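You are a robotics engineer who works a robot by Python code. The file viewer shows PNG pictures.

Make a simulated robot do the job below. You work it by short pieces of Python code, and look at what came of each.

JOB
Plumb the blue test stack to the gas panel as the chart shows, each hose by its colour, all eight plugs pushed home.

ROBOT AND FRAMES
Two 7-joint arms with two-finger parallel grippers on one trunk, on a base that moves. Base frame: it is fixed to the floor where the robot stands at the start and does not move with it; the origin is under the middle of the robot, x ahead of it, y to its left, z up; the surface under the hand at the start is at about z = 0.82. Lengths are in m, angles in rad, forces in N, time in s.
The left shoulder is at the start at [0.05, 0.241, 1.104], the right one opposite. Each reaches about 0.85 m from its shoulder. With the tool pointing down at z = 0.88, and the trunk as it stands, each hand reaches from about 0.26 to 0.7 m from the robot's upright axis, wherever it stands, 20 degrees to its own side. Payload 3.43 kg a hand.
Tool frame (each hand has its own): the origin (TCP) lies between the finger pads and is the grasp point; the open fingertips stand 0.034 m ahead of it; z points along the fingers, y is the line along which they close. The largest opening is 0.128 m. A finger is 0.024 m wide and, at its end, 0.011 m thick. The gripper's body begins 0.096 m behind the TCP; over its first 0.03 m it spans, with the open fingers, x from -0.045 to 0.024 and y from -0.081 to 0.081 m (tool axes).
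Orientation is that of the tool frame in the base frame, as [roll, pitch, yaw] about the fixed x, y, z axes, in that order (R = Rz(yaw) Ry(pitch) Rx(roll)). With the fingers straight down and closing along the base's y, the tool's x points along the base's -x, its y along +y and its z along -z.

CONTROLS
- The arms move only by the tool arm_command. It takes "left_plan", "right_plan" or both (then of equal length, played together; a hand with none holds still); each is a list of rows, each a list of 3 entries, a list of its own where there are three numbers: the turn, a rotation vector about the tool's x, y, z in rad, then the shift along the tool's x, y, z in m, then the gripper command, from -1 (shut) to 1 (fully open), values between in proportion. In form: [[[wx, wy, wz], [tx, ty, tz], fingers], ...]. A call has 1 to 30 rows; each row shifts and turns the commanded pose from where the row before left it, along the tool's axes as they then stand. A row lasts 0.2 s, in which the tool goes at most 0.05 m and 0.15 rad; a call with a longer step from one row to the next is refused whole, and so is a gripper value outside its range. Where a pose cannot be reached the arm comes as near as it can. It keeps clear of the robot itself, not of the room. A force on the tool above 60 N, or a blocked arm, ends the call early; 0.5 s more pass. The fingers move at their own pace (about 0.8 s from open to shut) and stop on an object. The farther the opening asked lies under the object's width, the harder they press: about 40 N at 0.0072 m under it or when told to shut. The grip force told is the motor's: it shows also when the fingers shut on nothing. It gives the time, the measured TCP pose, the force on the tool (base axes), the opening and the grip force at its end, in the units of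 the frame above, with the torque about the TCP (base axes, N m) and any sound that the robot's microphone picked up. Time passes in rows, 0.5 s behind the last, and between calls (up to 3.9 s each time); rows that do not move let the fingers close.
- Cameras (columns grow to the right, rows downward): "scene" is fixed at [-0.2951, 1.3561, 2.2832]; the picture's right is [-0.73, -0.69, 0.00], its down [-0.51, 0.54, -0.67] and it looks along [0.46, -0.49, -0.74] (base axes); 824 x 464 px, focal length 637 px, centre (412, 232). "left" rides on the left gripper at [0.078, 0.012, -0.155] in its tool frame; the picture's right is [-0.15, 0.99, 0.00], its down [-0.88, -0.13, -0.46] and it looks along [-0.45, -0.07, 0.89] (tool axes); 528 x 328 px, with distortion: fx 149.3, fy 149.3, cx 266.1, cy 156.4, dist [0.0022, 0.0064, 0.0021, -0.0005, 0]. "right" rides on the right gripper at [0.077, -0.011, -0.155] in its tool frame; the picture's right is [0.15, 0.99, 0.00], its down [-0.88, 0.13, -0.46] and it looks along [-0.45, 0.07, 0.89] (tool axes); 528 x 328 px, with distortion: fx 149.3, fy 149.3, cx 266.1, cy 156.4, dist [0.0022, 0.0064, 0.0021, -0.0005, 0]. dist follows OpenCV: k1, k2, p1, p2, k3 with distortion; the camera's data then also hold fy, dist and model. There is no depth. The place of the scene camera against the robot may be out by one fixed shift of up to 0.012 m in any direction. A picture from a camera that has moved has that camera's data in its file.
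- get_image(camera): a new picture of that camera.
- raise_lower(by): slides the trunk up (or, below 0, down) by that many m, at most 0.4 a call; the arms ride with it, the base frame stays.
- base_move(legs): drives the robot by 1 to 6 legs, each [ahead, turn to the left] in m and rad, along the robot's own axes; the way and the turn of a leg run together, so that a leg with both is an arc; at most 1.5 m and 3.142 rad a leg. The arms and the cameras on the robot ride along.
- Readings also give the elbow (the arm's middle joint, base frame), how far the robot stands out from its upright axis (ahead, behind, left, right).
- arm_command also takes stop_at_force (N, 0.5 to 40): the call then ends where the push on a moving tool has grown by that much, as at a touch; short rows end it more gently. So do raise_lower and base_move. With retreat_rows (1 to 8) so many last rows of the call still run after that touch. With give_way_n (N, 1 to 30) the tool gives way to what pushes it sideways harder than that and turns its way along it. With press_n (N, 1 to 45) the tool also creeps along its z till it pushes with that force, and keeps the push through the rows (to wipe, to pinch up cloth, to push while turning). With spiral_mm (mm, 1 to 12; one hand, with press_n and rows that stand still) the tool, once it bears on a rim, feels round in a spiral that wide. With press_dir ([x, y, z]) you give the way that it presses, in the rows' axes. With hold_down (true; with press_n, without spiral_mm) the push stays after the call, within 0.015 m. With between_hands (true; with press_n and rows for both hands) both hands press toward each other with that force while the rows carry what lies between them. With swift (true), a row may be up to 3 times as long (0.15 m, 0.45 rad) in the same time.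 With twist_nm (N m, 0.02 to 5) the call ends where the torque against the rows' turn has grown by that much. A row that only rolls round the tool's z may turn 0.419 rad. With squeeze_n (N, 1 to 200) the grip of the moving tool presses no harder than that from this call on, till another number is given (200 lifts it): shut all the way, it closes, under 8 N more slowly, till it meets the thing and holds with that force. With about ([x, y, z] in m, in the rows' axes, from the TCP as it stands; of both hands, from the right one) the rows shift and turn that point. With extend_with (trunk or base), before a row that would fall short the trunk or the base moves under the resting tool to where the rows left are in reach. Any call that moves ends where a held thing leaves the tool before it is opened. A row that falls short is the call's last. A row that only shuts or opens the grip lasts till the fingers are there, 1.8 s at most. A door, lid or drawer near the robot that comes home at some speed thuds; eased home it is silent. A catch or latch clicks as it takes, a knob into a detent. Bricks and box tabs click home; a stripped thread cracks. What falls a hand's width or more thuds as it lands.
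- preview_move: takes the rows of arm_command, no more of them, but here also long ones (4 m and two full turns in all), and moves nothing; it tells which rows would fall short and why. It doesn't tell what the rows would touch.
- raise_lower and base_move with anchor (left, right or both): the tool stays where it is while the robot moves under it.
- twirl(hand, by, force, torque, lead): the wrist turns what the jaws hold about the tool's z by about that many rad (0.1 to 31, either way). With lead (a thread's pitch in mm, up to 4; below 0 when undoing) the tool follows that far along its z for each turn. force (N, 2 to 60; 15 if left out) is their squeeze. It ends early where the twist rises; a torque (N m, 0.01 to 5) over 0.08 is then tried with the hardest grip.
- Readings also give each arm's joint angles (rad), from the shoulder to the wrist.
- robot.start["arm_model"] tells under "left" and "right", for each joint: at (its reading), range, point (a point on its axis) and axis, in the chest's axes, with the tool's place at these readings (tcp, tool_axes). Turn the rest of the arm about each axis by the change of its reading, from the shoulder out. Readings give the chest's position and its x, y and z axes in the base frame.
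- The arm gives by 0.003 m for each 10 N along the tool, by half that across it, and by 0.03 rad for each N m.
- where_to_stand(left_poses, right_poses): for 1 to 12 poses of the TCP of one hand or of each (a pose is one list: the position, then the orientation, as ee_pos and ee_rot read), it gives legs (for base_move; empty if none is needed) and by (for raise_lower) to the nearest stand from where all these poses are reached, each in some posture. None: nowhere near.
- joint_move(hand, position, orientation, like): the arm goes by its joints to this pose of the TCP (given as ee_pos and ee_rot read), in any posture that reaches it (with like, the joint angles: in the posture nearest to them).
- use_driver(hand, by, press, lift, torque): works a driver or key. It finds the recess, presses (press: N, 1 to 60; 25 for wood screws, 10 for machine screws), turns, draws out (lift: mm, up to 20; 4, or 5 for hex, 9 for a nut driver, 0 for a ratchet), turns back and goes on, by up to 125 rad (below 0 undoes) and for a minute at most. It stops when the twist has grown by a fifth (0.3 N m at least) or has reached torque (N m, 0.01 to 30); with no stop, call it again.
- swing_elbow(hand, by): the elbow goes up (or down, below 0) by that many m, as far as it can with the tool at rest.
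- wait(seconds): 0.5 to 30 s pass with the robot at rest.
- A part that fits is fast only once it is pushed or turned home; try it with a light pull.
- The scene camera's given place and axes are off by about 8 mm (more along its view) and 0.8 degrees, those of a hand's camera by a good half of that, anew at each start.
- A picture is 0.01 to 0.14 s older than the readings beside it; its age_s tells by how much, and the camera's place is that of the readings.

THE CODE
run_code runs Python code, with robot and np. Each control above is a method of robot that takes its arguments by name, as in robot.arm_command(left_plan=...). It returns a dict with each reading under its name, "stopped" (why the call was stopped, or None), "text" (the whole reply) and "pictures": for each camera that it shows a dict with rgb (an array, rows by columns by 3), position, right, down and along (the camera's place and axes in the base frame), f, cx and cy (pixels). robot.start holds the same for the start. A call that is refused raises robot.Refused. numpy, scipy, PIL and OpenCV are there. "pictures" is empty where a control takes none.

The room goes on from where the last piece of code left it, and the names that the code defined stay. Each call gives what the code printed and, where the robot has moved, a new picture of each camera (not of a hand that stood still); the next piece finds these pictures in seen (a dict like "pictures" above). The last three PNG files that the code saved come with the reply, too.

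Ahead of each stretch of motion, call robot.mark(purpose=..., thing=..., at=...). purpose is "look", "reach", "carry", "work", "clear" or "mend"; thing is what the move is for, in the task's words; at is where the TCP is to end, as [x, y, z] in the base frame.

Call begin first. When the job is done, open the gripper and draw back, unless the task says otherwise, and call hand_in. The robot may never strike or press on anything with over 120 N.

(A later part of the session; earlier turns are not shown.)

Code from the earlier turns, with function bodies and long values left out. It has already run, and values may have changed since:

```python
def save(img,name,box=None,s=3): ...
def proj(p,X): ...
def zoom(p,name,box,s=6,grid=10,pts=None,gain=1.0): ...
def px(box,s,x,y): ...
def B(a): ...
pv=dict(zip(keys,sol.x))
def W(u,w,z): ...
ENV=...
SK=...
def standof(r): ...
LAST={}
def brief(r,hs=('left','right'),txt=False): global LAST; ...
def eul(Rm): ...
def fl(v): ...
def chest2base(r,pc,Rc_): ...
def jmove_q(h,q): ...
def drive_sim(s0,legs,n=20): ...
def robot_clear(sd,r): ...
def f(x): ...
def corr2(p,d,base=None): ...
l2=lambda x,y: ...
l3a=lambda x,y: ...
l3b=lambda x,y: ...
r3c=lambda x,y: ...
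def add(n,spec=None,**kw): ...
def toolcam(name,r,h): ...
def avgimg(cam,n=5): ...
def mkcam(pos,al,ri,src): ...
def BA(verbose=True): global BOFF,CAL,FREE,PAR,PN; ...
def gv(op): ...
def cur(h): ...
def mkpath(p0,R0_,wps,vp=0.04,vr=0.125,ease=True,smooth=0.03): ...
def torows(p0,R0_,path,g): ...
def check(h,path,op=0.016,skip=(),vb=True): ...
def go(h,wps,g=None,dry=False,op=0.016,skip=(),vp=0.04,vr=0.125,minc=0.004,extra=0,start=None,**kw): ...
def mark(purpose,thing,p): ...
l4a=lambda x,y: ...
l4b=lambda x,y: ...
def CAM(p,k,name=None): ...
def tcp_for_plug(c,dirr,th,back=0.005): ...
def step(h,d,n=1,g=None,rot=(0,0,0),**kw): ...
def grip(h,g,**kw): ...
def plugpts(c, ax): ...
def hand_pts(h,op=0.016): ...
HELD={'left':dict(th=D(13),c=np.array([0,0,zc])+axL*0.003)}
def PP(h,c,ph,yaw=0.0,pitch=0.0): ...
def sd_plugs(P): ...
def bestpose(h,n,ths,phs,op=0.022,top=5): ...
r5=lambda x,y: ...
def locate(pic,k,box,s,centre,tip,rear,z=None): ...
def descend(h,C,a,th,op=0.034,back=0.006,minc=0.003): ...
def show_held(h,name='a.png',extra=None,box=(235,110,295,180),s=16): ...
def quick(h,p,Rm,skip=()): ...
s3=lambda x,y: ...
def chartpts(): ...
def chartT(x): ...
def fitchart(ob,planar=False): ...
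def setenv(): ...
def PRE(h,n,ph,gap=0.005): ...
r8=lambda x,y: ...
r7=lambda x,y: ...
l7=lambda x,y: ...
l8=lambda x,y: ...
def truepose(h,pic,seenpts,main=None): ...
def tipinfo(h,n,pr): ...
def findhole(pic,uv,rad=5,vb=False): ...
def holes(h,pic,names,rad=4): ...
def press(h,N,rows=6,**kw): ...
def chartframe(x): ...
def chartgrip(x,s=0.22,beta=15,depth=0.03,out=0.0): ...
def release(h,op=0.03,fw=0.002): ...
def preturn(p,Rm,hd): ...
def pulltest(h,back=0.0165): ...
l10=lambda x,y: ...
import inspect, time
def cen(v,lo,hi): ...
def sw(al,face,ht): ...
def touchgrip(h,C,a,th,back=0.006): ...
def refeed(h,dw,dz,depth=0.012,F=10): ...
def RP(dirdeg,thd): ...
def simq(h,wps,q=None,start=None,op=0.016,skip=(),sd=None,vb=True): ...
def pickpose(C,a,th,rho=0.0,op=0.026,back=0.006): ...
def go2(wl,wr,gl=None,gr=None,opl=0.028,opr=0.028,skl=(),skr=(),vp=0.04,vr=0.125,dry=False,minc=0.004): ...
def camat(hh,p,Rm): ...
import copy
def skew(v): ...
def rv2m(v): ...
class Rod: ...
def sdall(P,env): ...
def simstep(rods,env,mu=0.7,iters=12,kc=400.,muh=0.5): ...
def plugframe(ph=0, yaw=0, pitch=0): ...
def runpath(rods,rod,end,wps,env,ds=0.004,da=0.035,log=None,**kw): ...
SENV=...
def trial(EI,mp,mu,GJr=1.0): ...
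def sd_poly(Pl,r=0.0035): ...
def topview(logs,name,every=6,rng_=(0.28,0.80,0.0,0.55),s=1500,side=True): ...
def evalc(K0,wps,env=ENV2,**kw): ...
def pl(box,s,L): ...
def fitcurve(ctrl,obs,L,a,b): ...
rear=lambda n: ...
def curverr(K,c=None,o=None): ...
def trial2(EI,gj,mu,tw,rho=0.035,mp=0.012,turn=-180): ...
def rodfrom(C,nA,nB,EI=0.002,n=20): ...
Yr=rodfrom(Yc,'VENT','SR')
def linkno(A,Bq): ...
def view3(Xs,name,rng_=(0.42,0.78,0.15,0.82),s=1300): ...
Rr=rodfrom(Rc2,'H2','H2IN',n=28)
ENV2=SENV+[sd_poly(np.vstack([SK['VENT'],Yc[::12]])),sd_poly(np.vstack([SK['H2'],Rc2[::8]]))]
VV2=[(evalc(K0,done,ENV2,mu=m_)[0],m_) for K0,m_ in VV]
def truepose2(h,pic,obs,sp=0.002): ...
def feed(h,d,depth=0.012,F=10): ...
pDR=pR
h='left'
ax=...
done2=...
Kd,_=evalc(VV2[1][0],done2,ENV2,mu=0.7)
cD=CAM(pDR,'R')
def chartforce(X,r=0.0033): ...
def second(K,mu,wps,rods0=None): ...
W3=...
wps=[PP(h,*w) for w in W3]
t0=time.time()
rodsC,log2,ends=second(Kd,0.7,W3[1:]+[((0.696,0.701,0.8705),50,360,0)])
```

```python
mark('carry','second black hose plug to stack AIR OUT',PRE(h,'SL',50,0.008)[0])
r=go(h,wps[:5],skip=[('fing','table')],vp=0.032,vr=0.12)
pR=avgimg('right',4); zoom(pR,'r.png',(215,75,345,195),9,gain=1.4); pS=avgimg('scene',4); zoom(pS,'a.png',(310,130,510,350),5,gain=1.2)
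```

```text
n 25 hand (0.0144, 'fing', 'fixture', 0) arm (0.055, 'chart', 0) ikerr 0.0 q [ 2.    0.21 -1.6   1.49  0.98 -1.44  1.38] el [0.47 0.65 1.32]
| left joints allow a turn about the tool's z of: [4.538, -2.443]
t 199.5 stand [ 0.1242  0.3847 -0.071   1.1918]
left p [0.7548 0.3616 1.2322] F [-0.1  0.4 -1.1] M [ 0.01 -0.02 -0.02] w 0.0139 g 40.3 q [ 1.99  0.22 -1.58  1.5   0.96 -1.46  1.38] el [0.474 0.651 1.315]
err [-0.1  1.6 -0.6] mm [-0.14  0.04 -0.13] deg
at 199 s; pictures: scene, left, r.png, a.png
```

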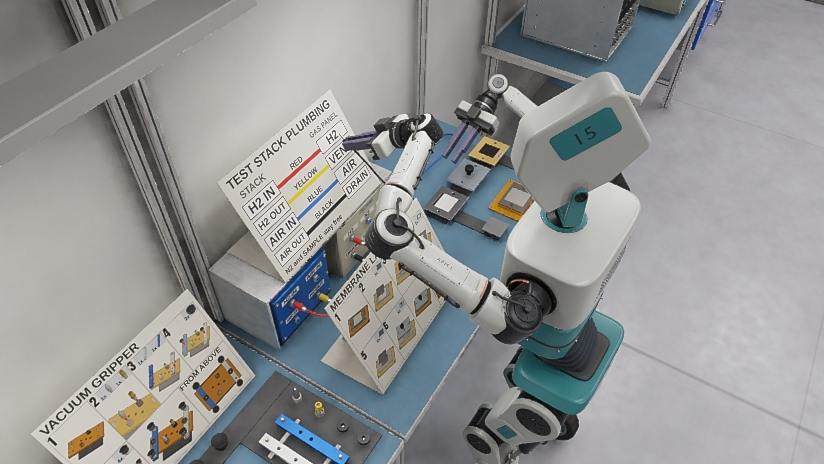

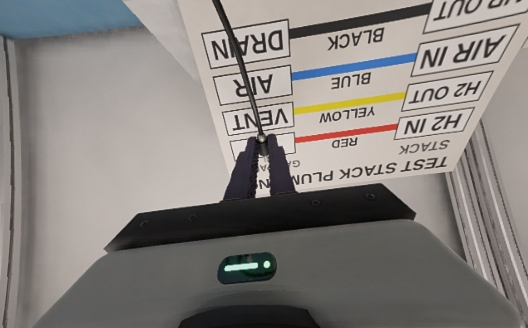

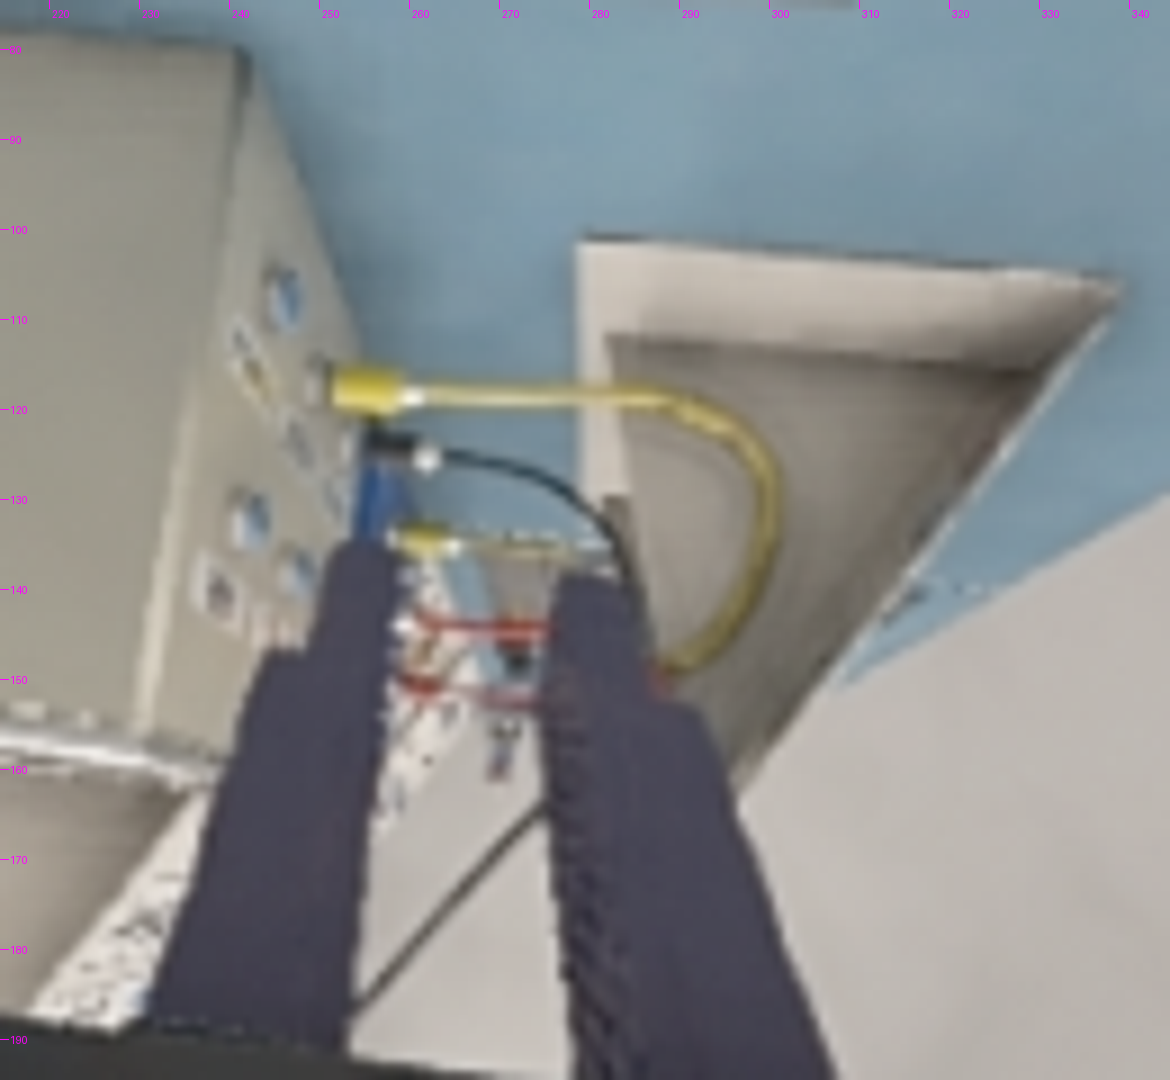

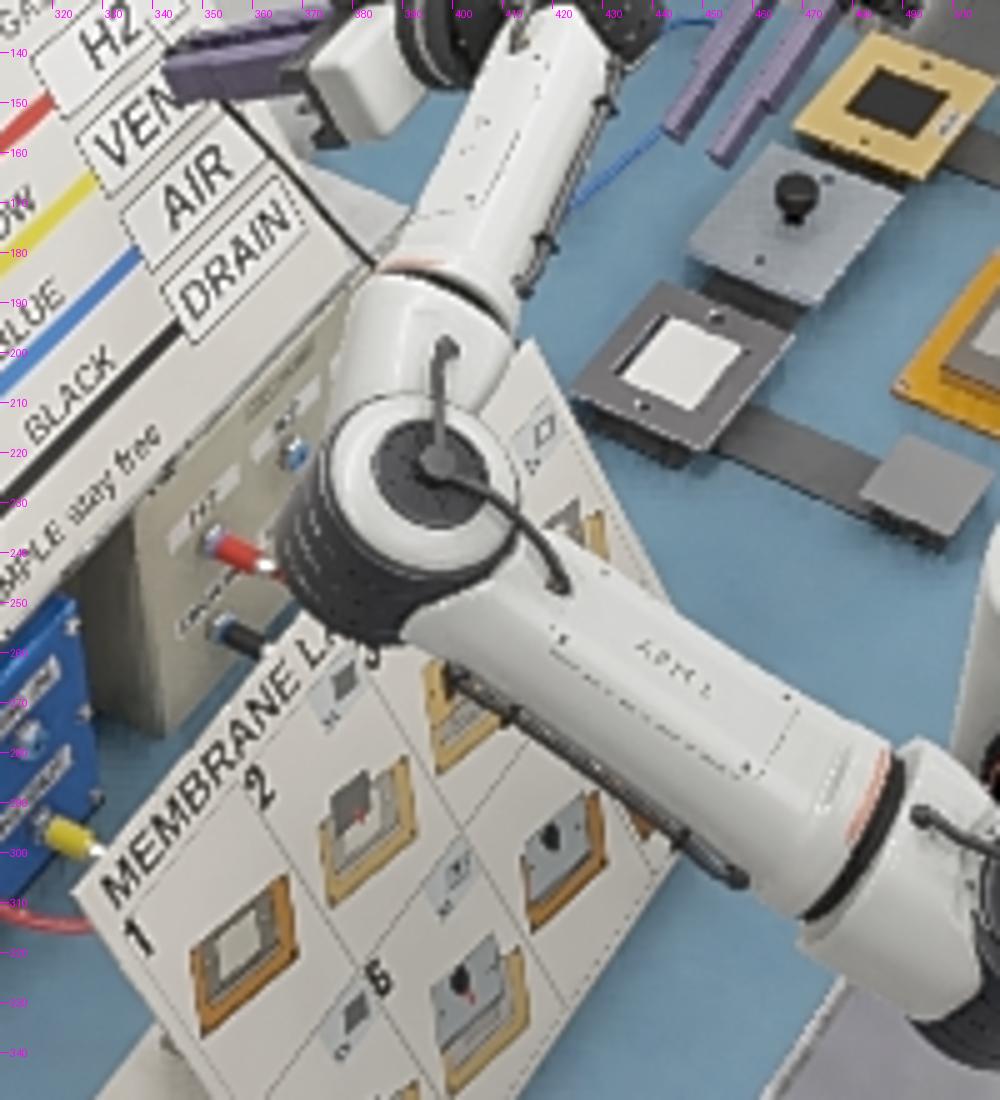

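```python
r=go(h,wps[5:8],vp=0.028,vr=0.1)
pR=avgimg('right',4); zoom(pR,'r.png',(215,75,345,195),9,gain=1.4); pS=avgimg('scene',4); zoom(pS,'a.png',(290,170,490,390),5,gain=1.2); pL=avgimg('left',4); save(pL['rgb'],'l.png',None,3)
```

```text
n 17 hand (0.0253, 'fing', 'house', 14) arm (0.092, 'gusL', 12) ikerr 0.0002 q [ 1.65  1.32 -1.51  1.53  1.97 -1.23  0.35] el [0.31 0.91 1.2 ]
| left joints allow a turn about the tool's z of: [3.316, -2.618]
t 203.2 stand [ 0.124   0.3847 -0.071   1.1908]
left p [0.6774 0.7333 1.0512] F [ 0.4 -1.  -0.5] M [-0.   -0.05  0.07] w 0.0139 g 39.9 q [ 1.61  1.33 -1.46  1.55  1.96 -1.23  0.37] el [0.309 0.91  1.197]
err [ 0.5 -1.   0.9] mm [-0.04 -0.19  0.53] deg
at 203 s; pictures: scene, left, r.png, a.png, l.png
```

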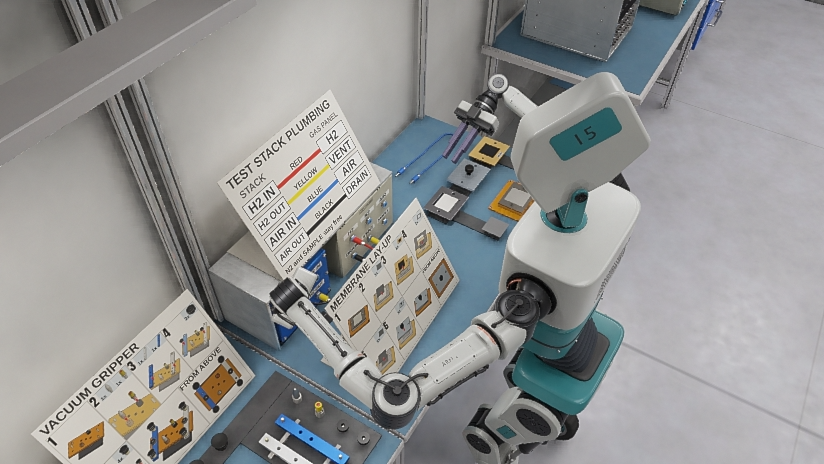

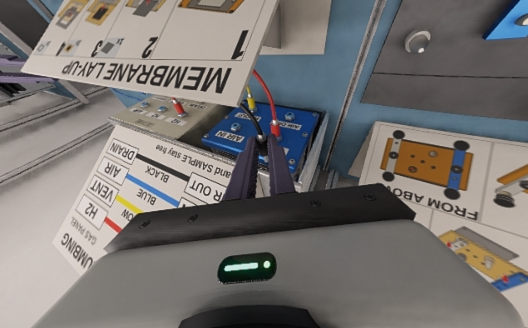

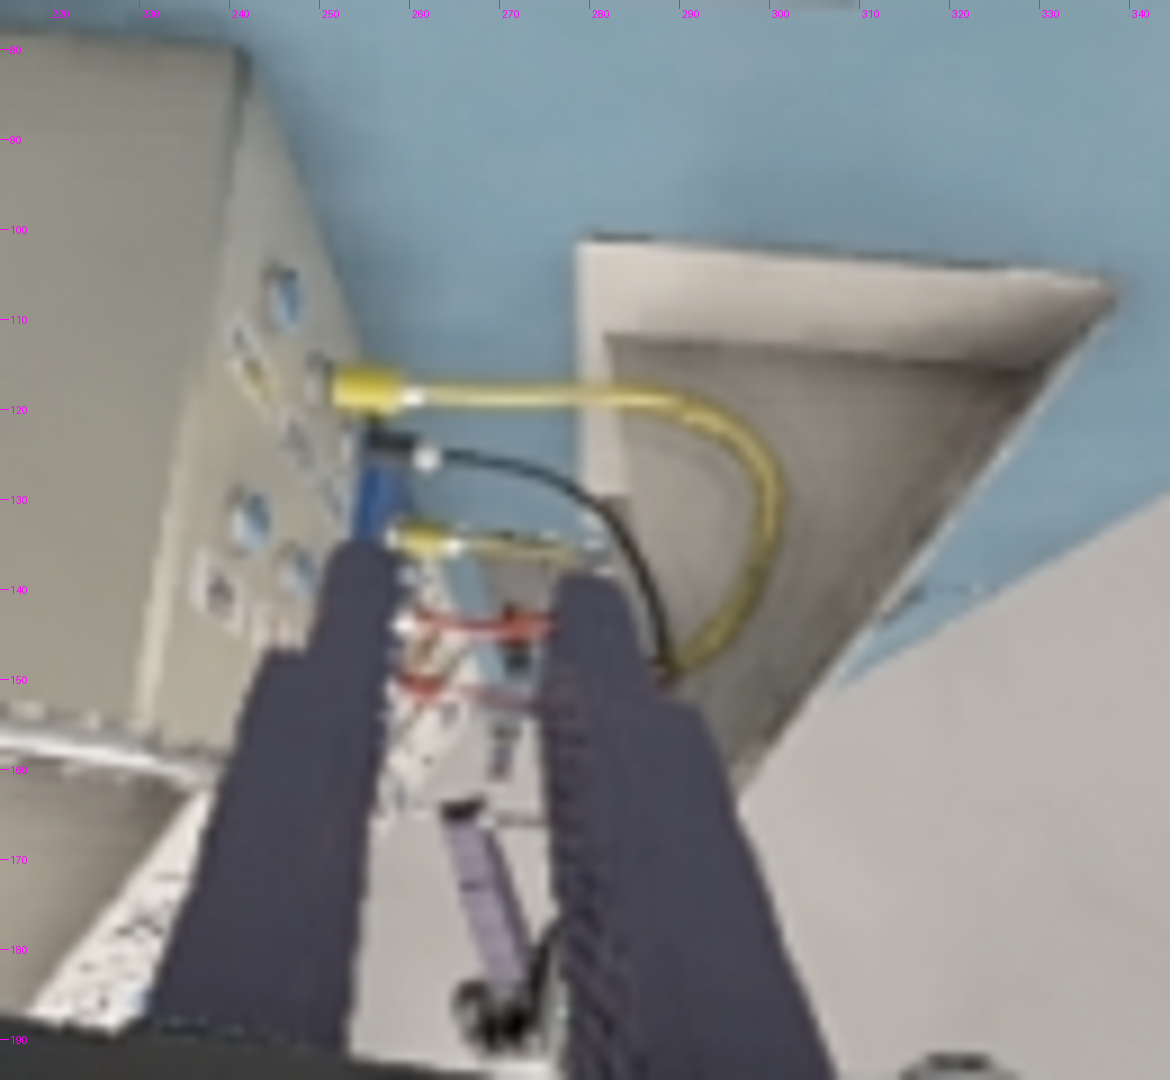

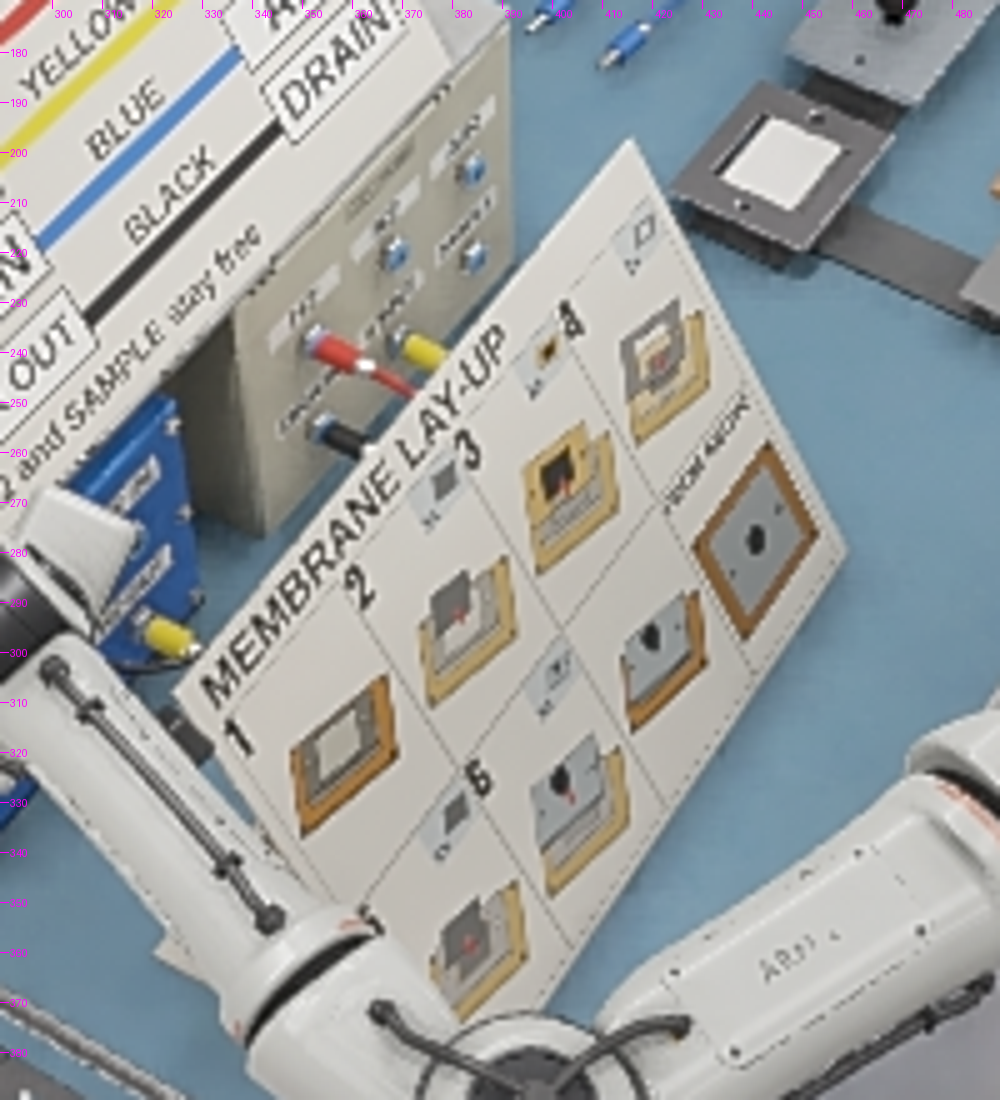

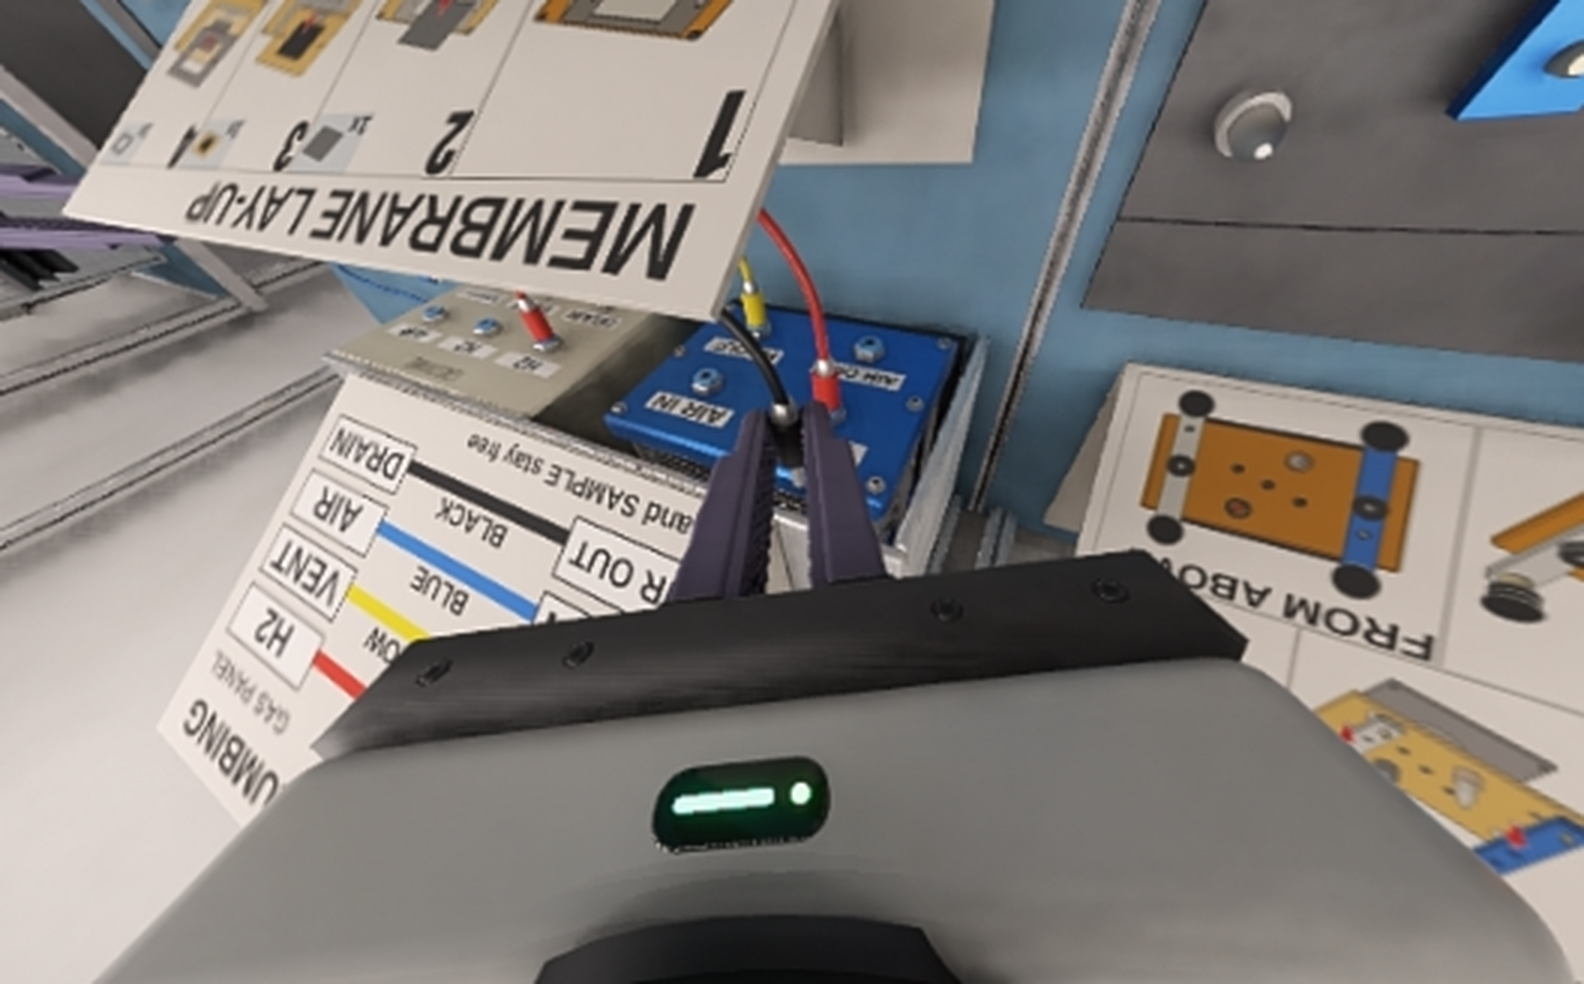

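```python
r=go(h,wps[8:]+[PRE(h,'SL',50,0.008)],vp=0.02,vr=0.08)
pR=avgimg('right',4); zoom(pR,'r.png',(215,75,345,195),9,gain=1.4)
pL=show_held(h,'a.png',extra=[SK['SL']],box=(235,125,295,195)); cL=CAM(pL,'L')
zoom(pL,'l.png',(100,90,300,200),6,gain=1.3,pts=[proj(cL,W(*SK[n]))[0] for n in ('AIRIN','SL','N2','AIR','SAMPLE')]+[proj(cL,W(*(SK[n]-[0.037,0,0])))[0] for n in ('SR','H2IN','H2','DRAIN')])
d2=tipinfo(h,'SL',cur(h))
```

```text
n 11 hand (0.015, 'fing', 'plugs', 6) arm (0.106, 'chart', 10) ikerr 0.0001 q [ 1.15  1.23 -1.52  1.24  2.57 -0.95 -0.28] el [0.32 0.9  1.14]
| left joints allow a turn about the tool's z of: [2.793, -3.316]
t 205.9 stand [ 0.1253  0.3845 -0.071   1.1931]
left p [0.6779 0.7247 0.8888] F [-0.5 -0.4  0. ] M [-0.   -0.01  0.08] w 0.0139 g 39.9 q [ 1.16  1.23 -1.55  1.25  2.59 -0.95 -0.3 ] el [0.324 0.899 1.145]
err [-3.4  0.9 -0.5] mm [ 0.06 -0.11 -0.18] deg
socket-tip mm [11.4 -0.8  0.4] axis [ 1.    -0.003  0.002]
at 206 s; pictures: scene, left, r.png, a.png, l.png
```

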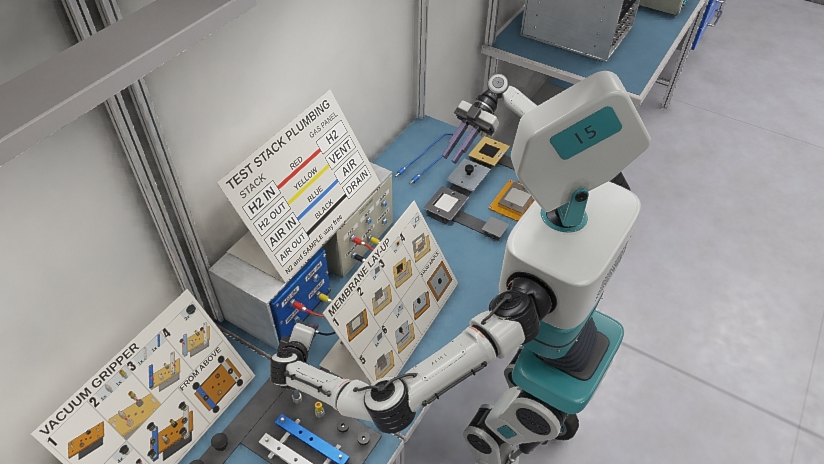

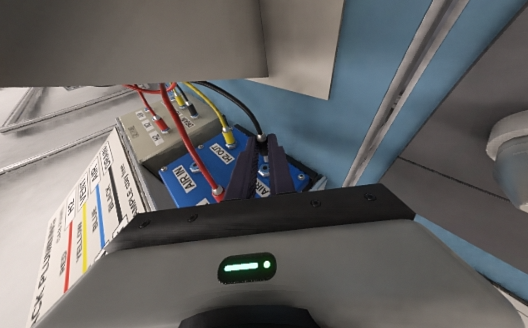

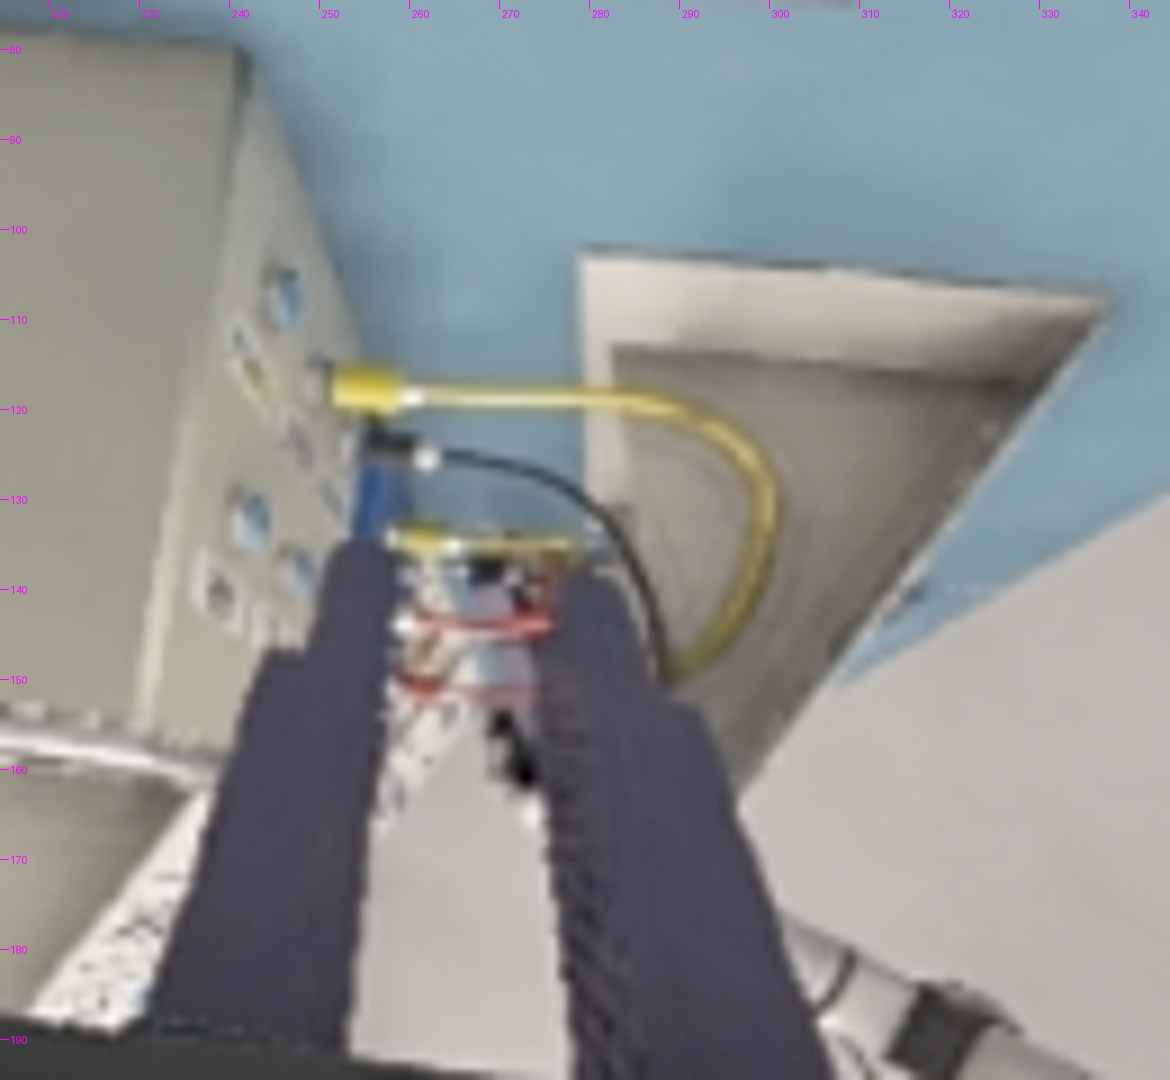

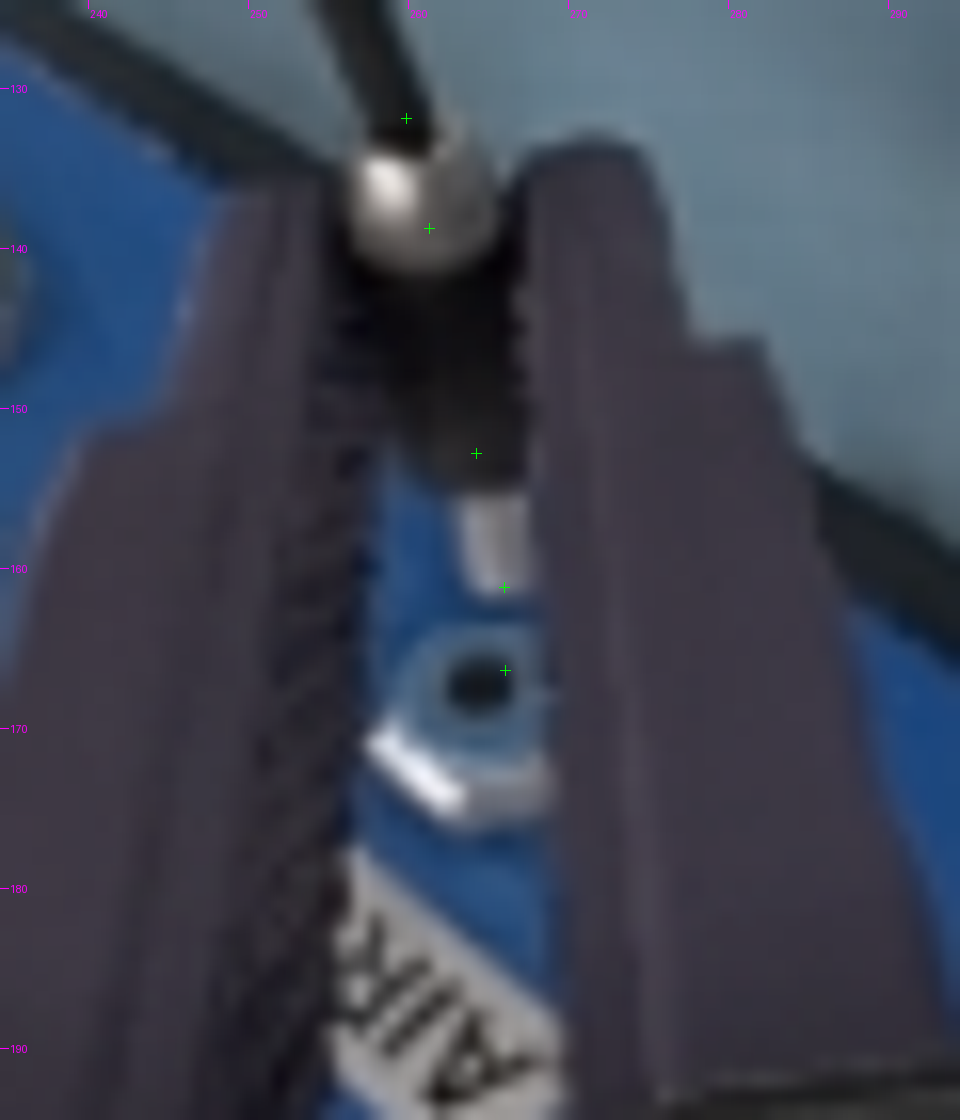

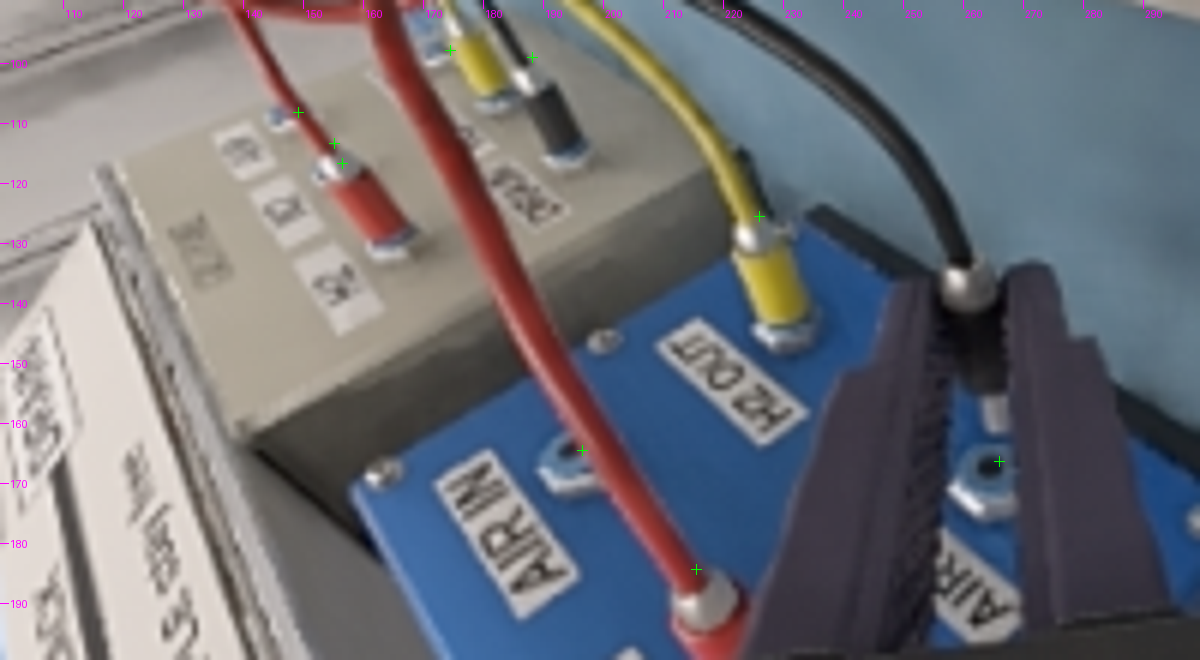

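```python
bx=(100,90,300,200); fr=np.array([0.037,0,0])
obs=[(SK['SL'],px((235,125,295,195),16,480,686),0.15),(SK['AIRIN'],px(bx,6,571,453),0.6),(SK['H2IN']-fr,px(bx,6,690,572),1.0),(SK['SR']-fr,px(bx,6,748,214),1.0),(SK['H2']-fr,px(bx,6,325,148),1.0),(SK['DRAIN']-fr,px(bx,6,521,62),1.0)]
tp=truepose2(h,pL,obs); d=tipinfo(h,'SL',tp); print('tool frame',np.round(tp[1].T@d*1000,1))
```

```text
cam corr [ 1.7 -1.2  0.3  1.1  3.2 -0.9] res [ 0.1 -0.5  0.4  0.7 -1.   0.7  0.4  1.2 -0.  -0.3  0.6 -0.3]
socket-tip mm [12.7 -2.1  3.6] axis [ 1.    -0.    -0.007]
tool frame [-12.2  -4.2   3.4]
at 206 s; pictures: none, as the robot has not moved
```

```python
mark('work','black hose plug into stack AIR OUT',PRE(h,'SL',50,-0.018)[0])
pin0=cur(h)[0]+[0.0125,0,0]
r=feed(h,(0.0125,-0.0012,0.0042),F=10)
pL=show_held(h,'a.png',box=(235,125,295,195))
```

```text
| left joints allow a turn about the tool's z of: [2.793, -3.316]
t 207.8 stand [ 0.1248  0.3844 -0.071   1.1931]
left p [0.701  0.7229 0.8919] F [-4.  -0.1  2.5] M [-0.05  0.   -0.04] w 0.0139 g 40.1 q [ 1.18  1.16 -1.53  1.13  2.57 -1.   -0.29] el [0.345 0.889 1.138]
went [23.1 -1.9  3.1] depth 10.6
at 208 s; pictures: scene, left, a.png
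```

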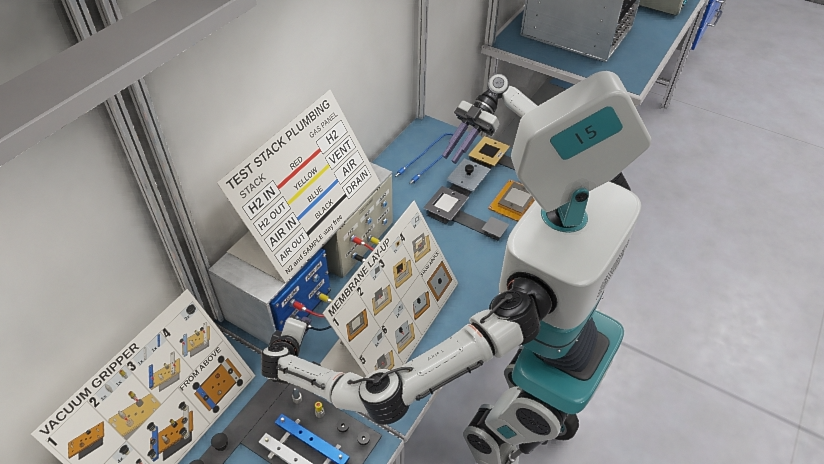

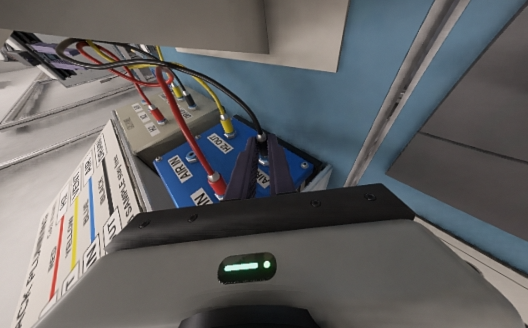

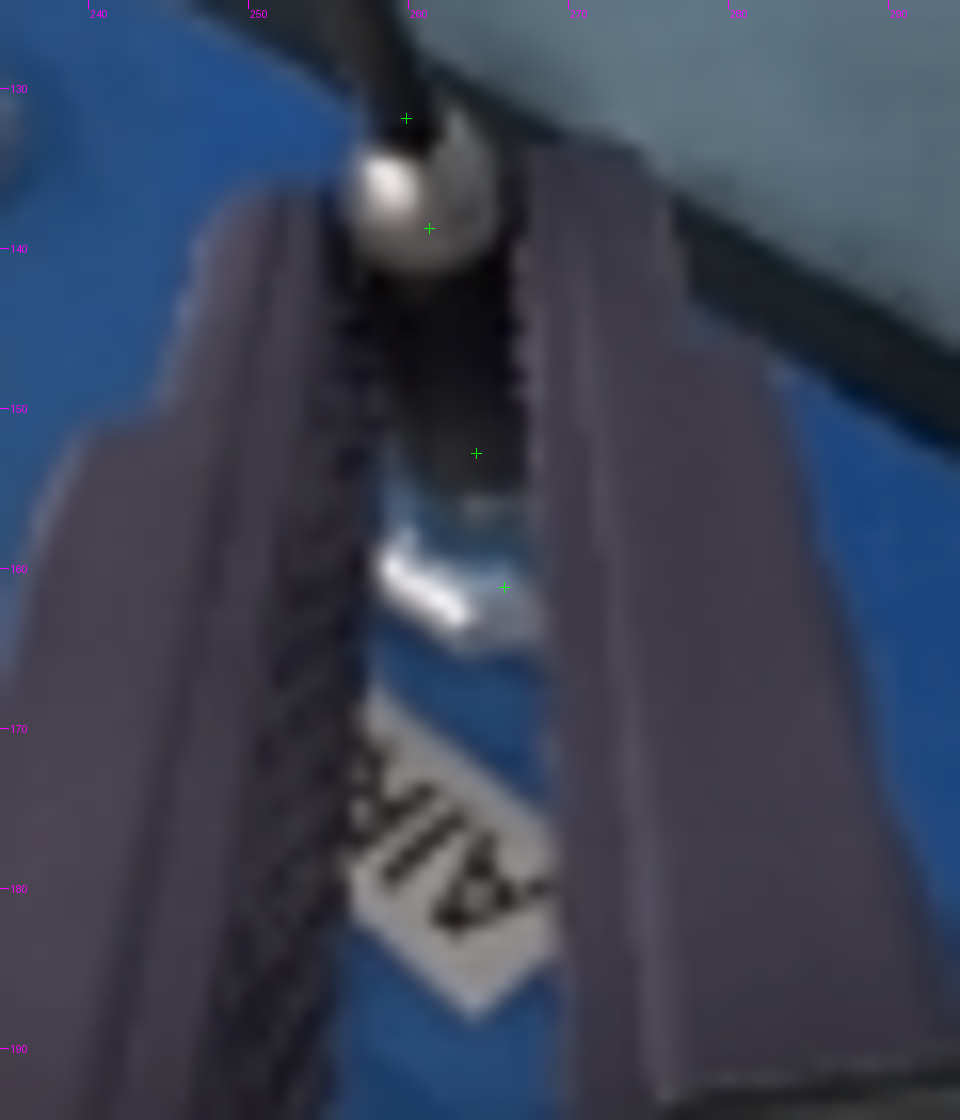

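```python
r=press(h,28); print('total',np.round((cur(h)[0]-pin0)*1000,1))
if 'snap' in r['text']:
    r=pulltest(h,0.0165)
pL=show_held(h,'a.png',box=(235,125,295,195)); zoom(pL,'l.png',(0,10,330,220),4,gain=1.4)
```

```text
| left joints allow a turn about the tool's z of: [2.793, -3.316]
| heard: snap
t 209.4 stand [ 0.1218  0.384  -0.071   1.1931]
left p [0.7089 0.7237 0.8942] F [-26.5   3.4   6.6] M [-0.11  0.14 -0.46] w 0.0139 g 39.6 q [ 1.19  1.09 -1.52  1.02  2.56 -1.07 -0.3 ] el [0.359 0.878 1.135]
went [8.  0.9 2.3]
total [18.6 -1.   5.4]
| left joints allow a turn about the tool's z of: [2.793, -3.316]
t 210.5 stand [ 0.1256  0.3844 -0.071   1.1911]
left p [0.7095 0.7215 0.8931] F [2.9 1.  0.3] M [-0.   -0.05  0.1 ] w 0.0139 g 40.1 q [ 1.14  1.14 -1.44  1.11  2.51 -1.02 -0.26] el [0.345 0.883 1.13 ]
went [ 0.5 -2.3 -1.1]
at 211 s; pictures: scene, left, a.png, l.png
```

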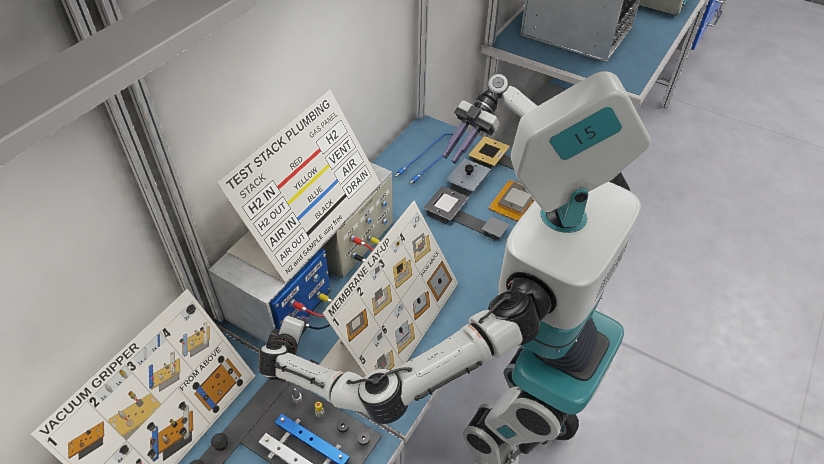

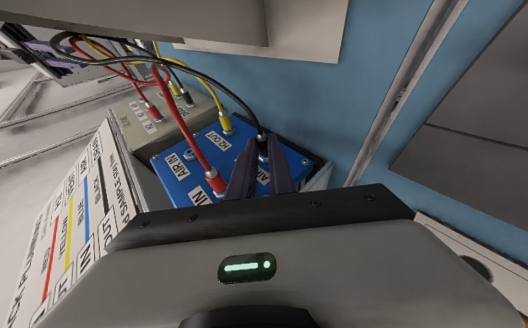

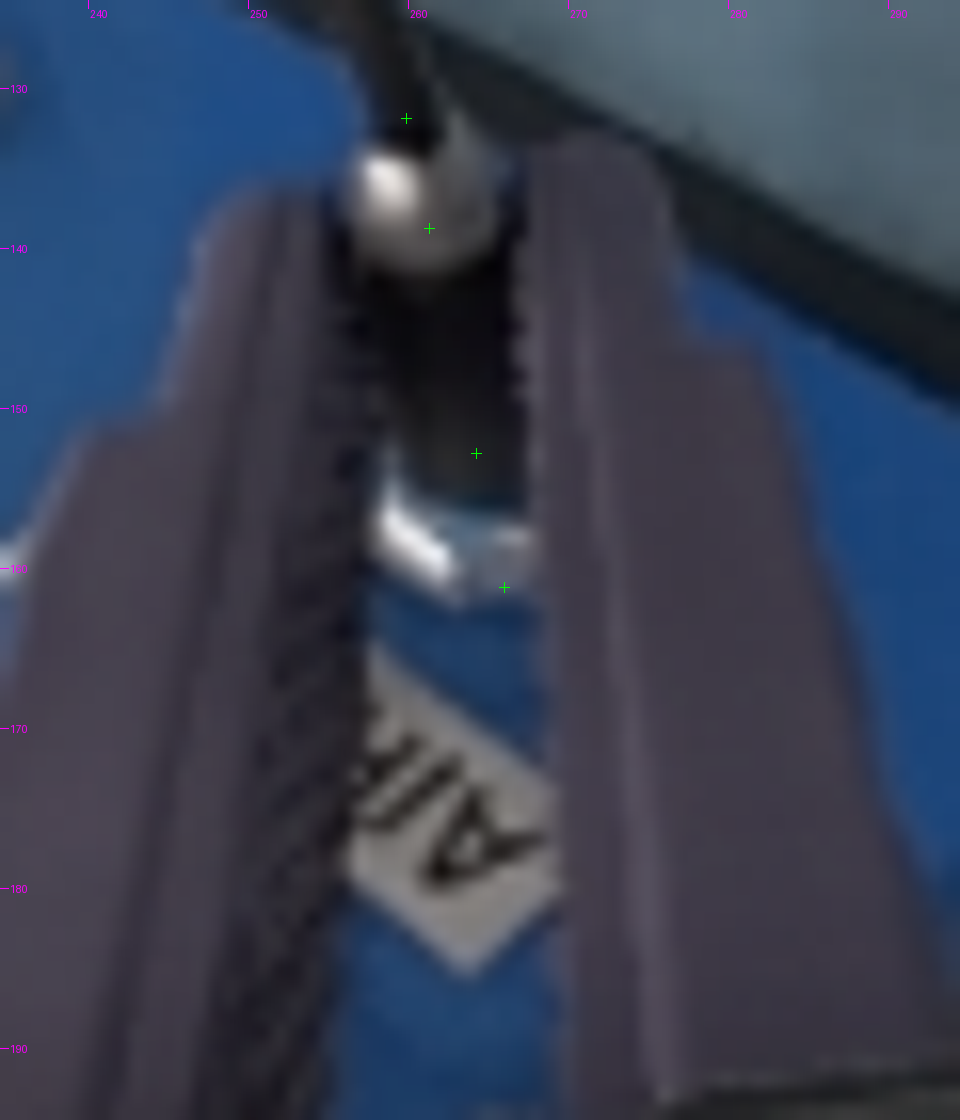

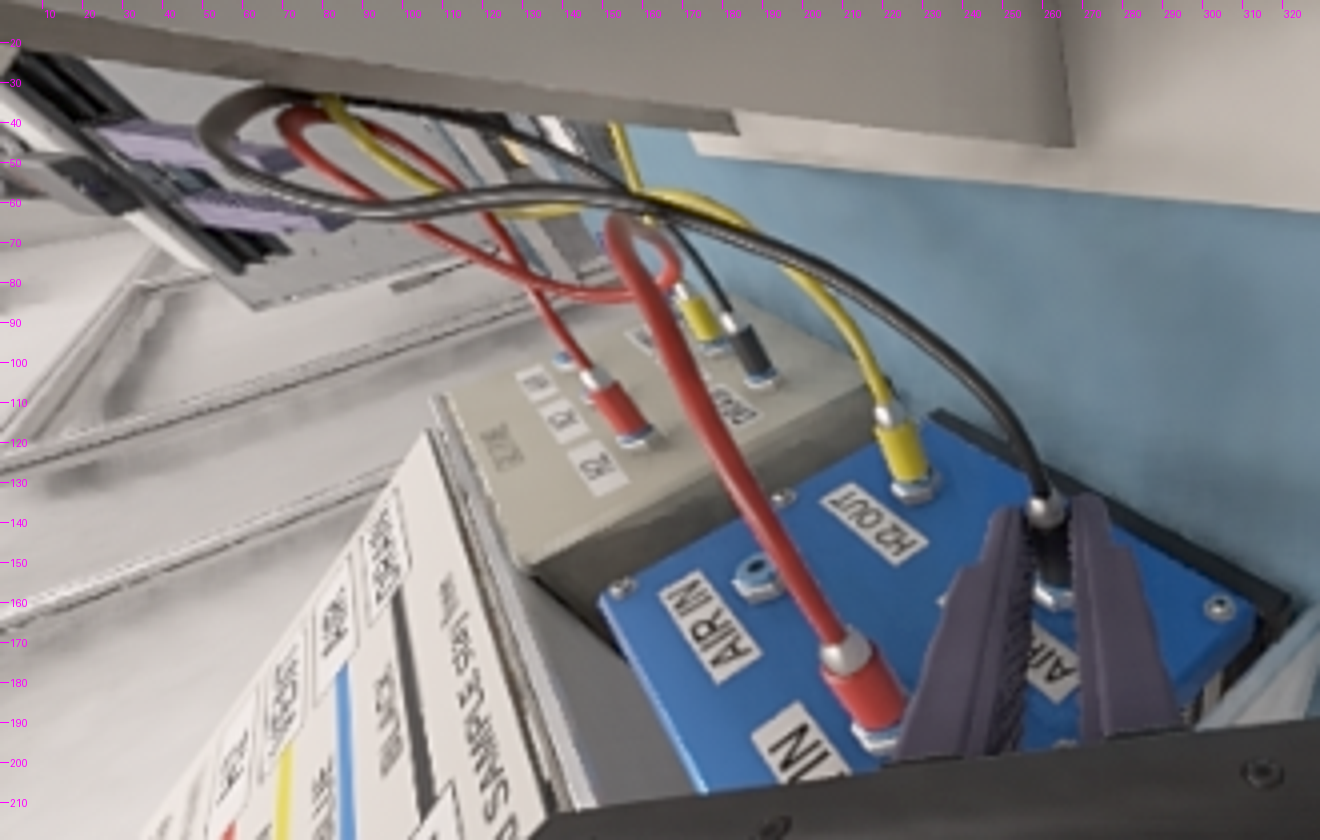

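```python
import time, inspect
brief(LAST)
print(standof(LAST))
```

```text
| left joints allow a turn about the tool's z of: [2.793, -3.316]
t 210.5 stand [ 0.1256  0.3844 -0.071   1.1911]
left p [0.7095 0.7215 0.8931] F [2.9 1.  0.3] M [-0.   -0.05  0.1 ] w 0.0139 g 40.1 q [ 1.14  1.14 -1.44  1.11  2.51 -1.02 -0.26] el [0.345 0.883 1.13 ]
right p [0.6254 0.04   1.0285] F [-0.4  0.1  0.5] M [ 0.01  0.04 -0.01] w 0.0236 g 0.1 q [ 0.84  0.87 -0.37  1.2   1.93 -1.71 -1.27] el [ 0.307 -0.102  1.069]
(np.float64(0.12558364578683776), np.float64(0.3843649930871516), -0.07099999999999998, np.float64(1.1911))
at 211 s; pictures: none, as the robot has not moved
```

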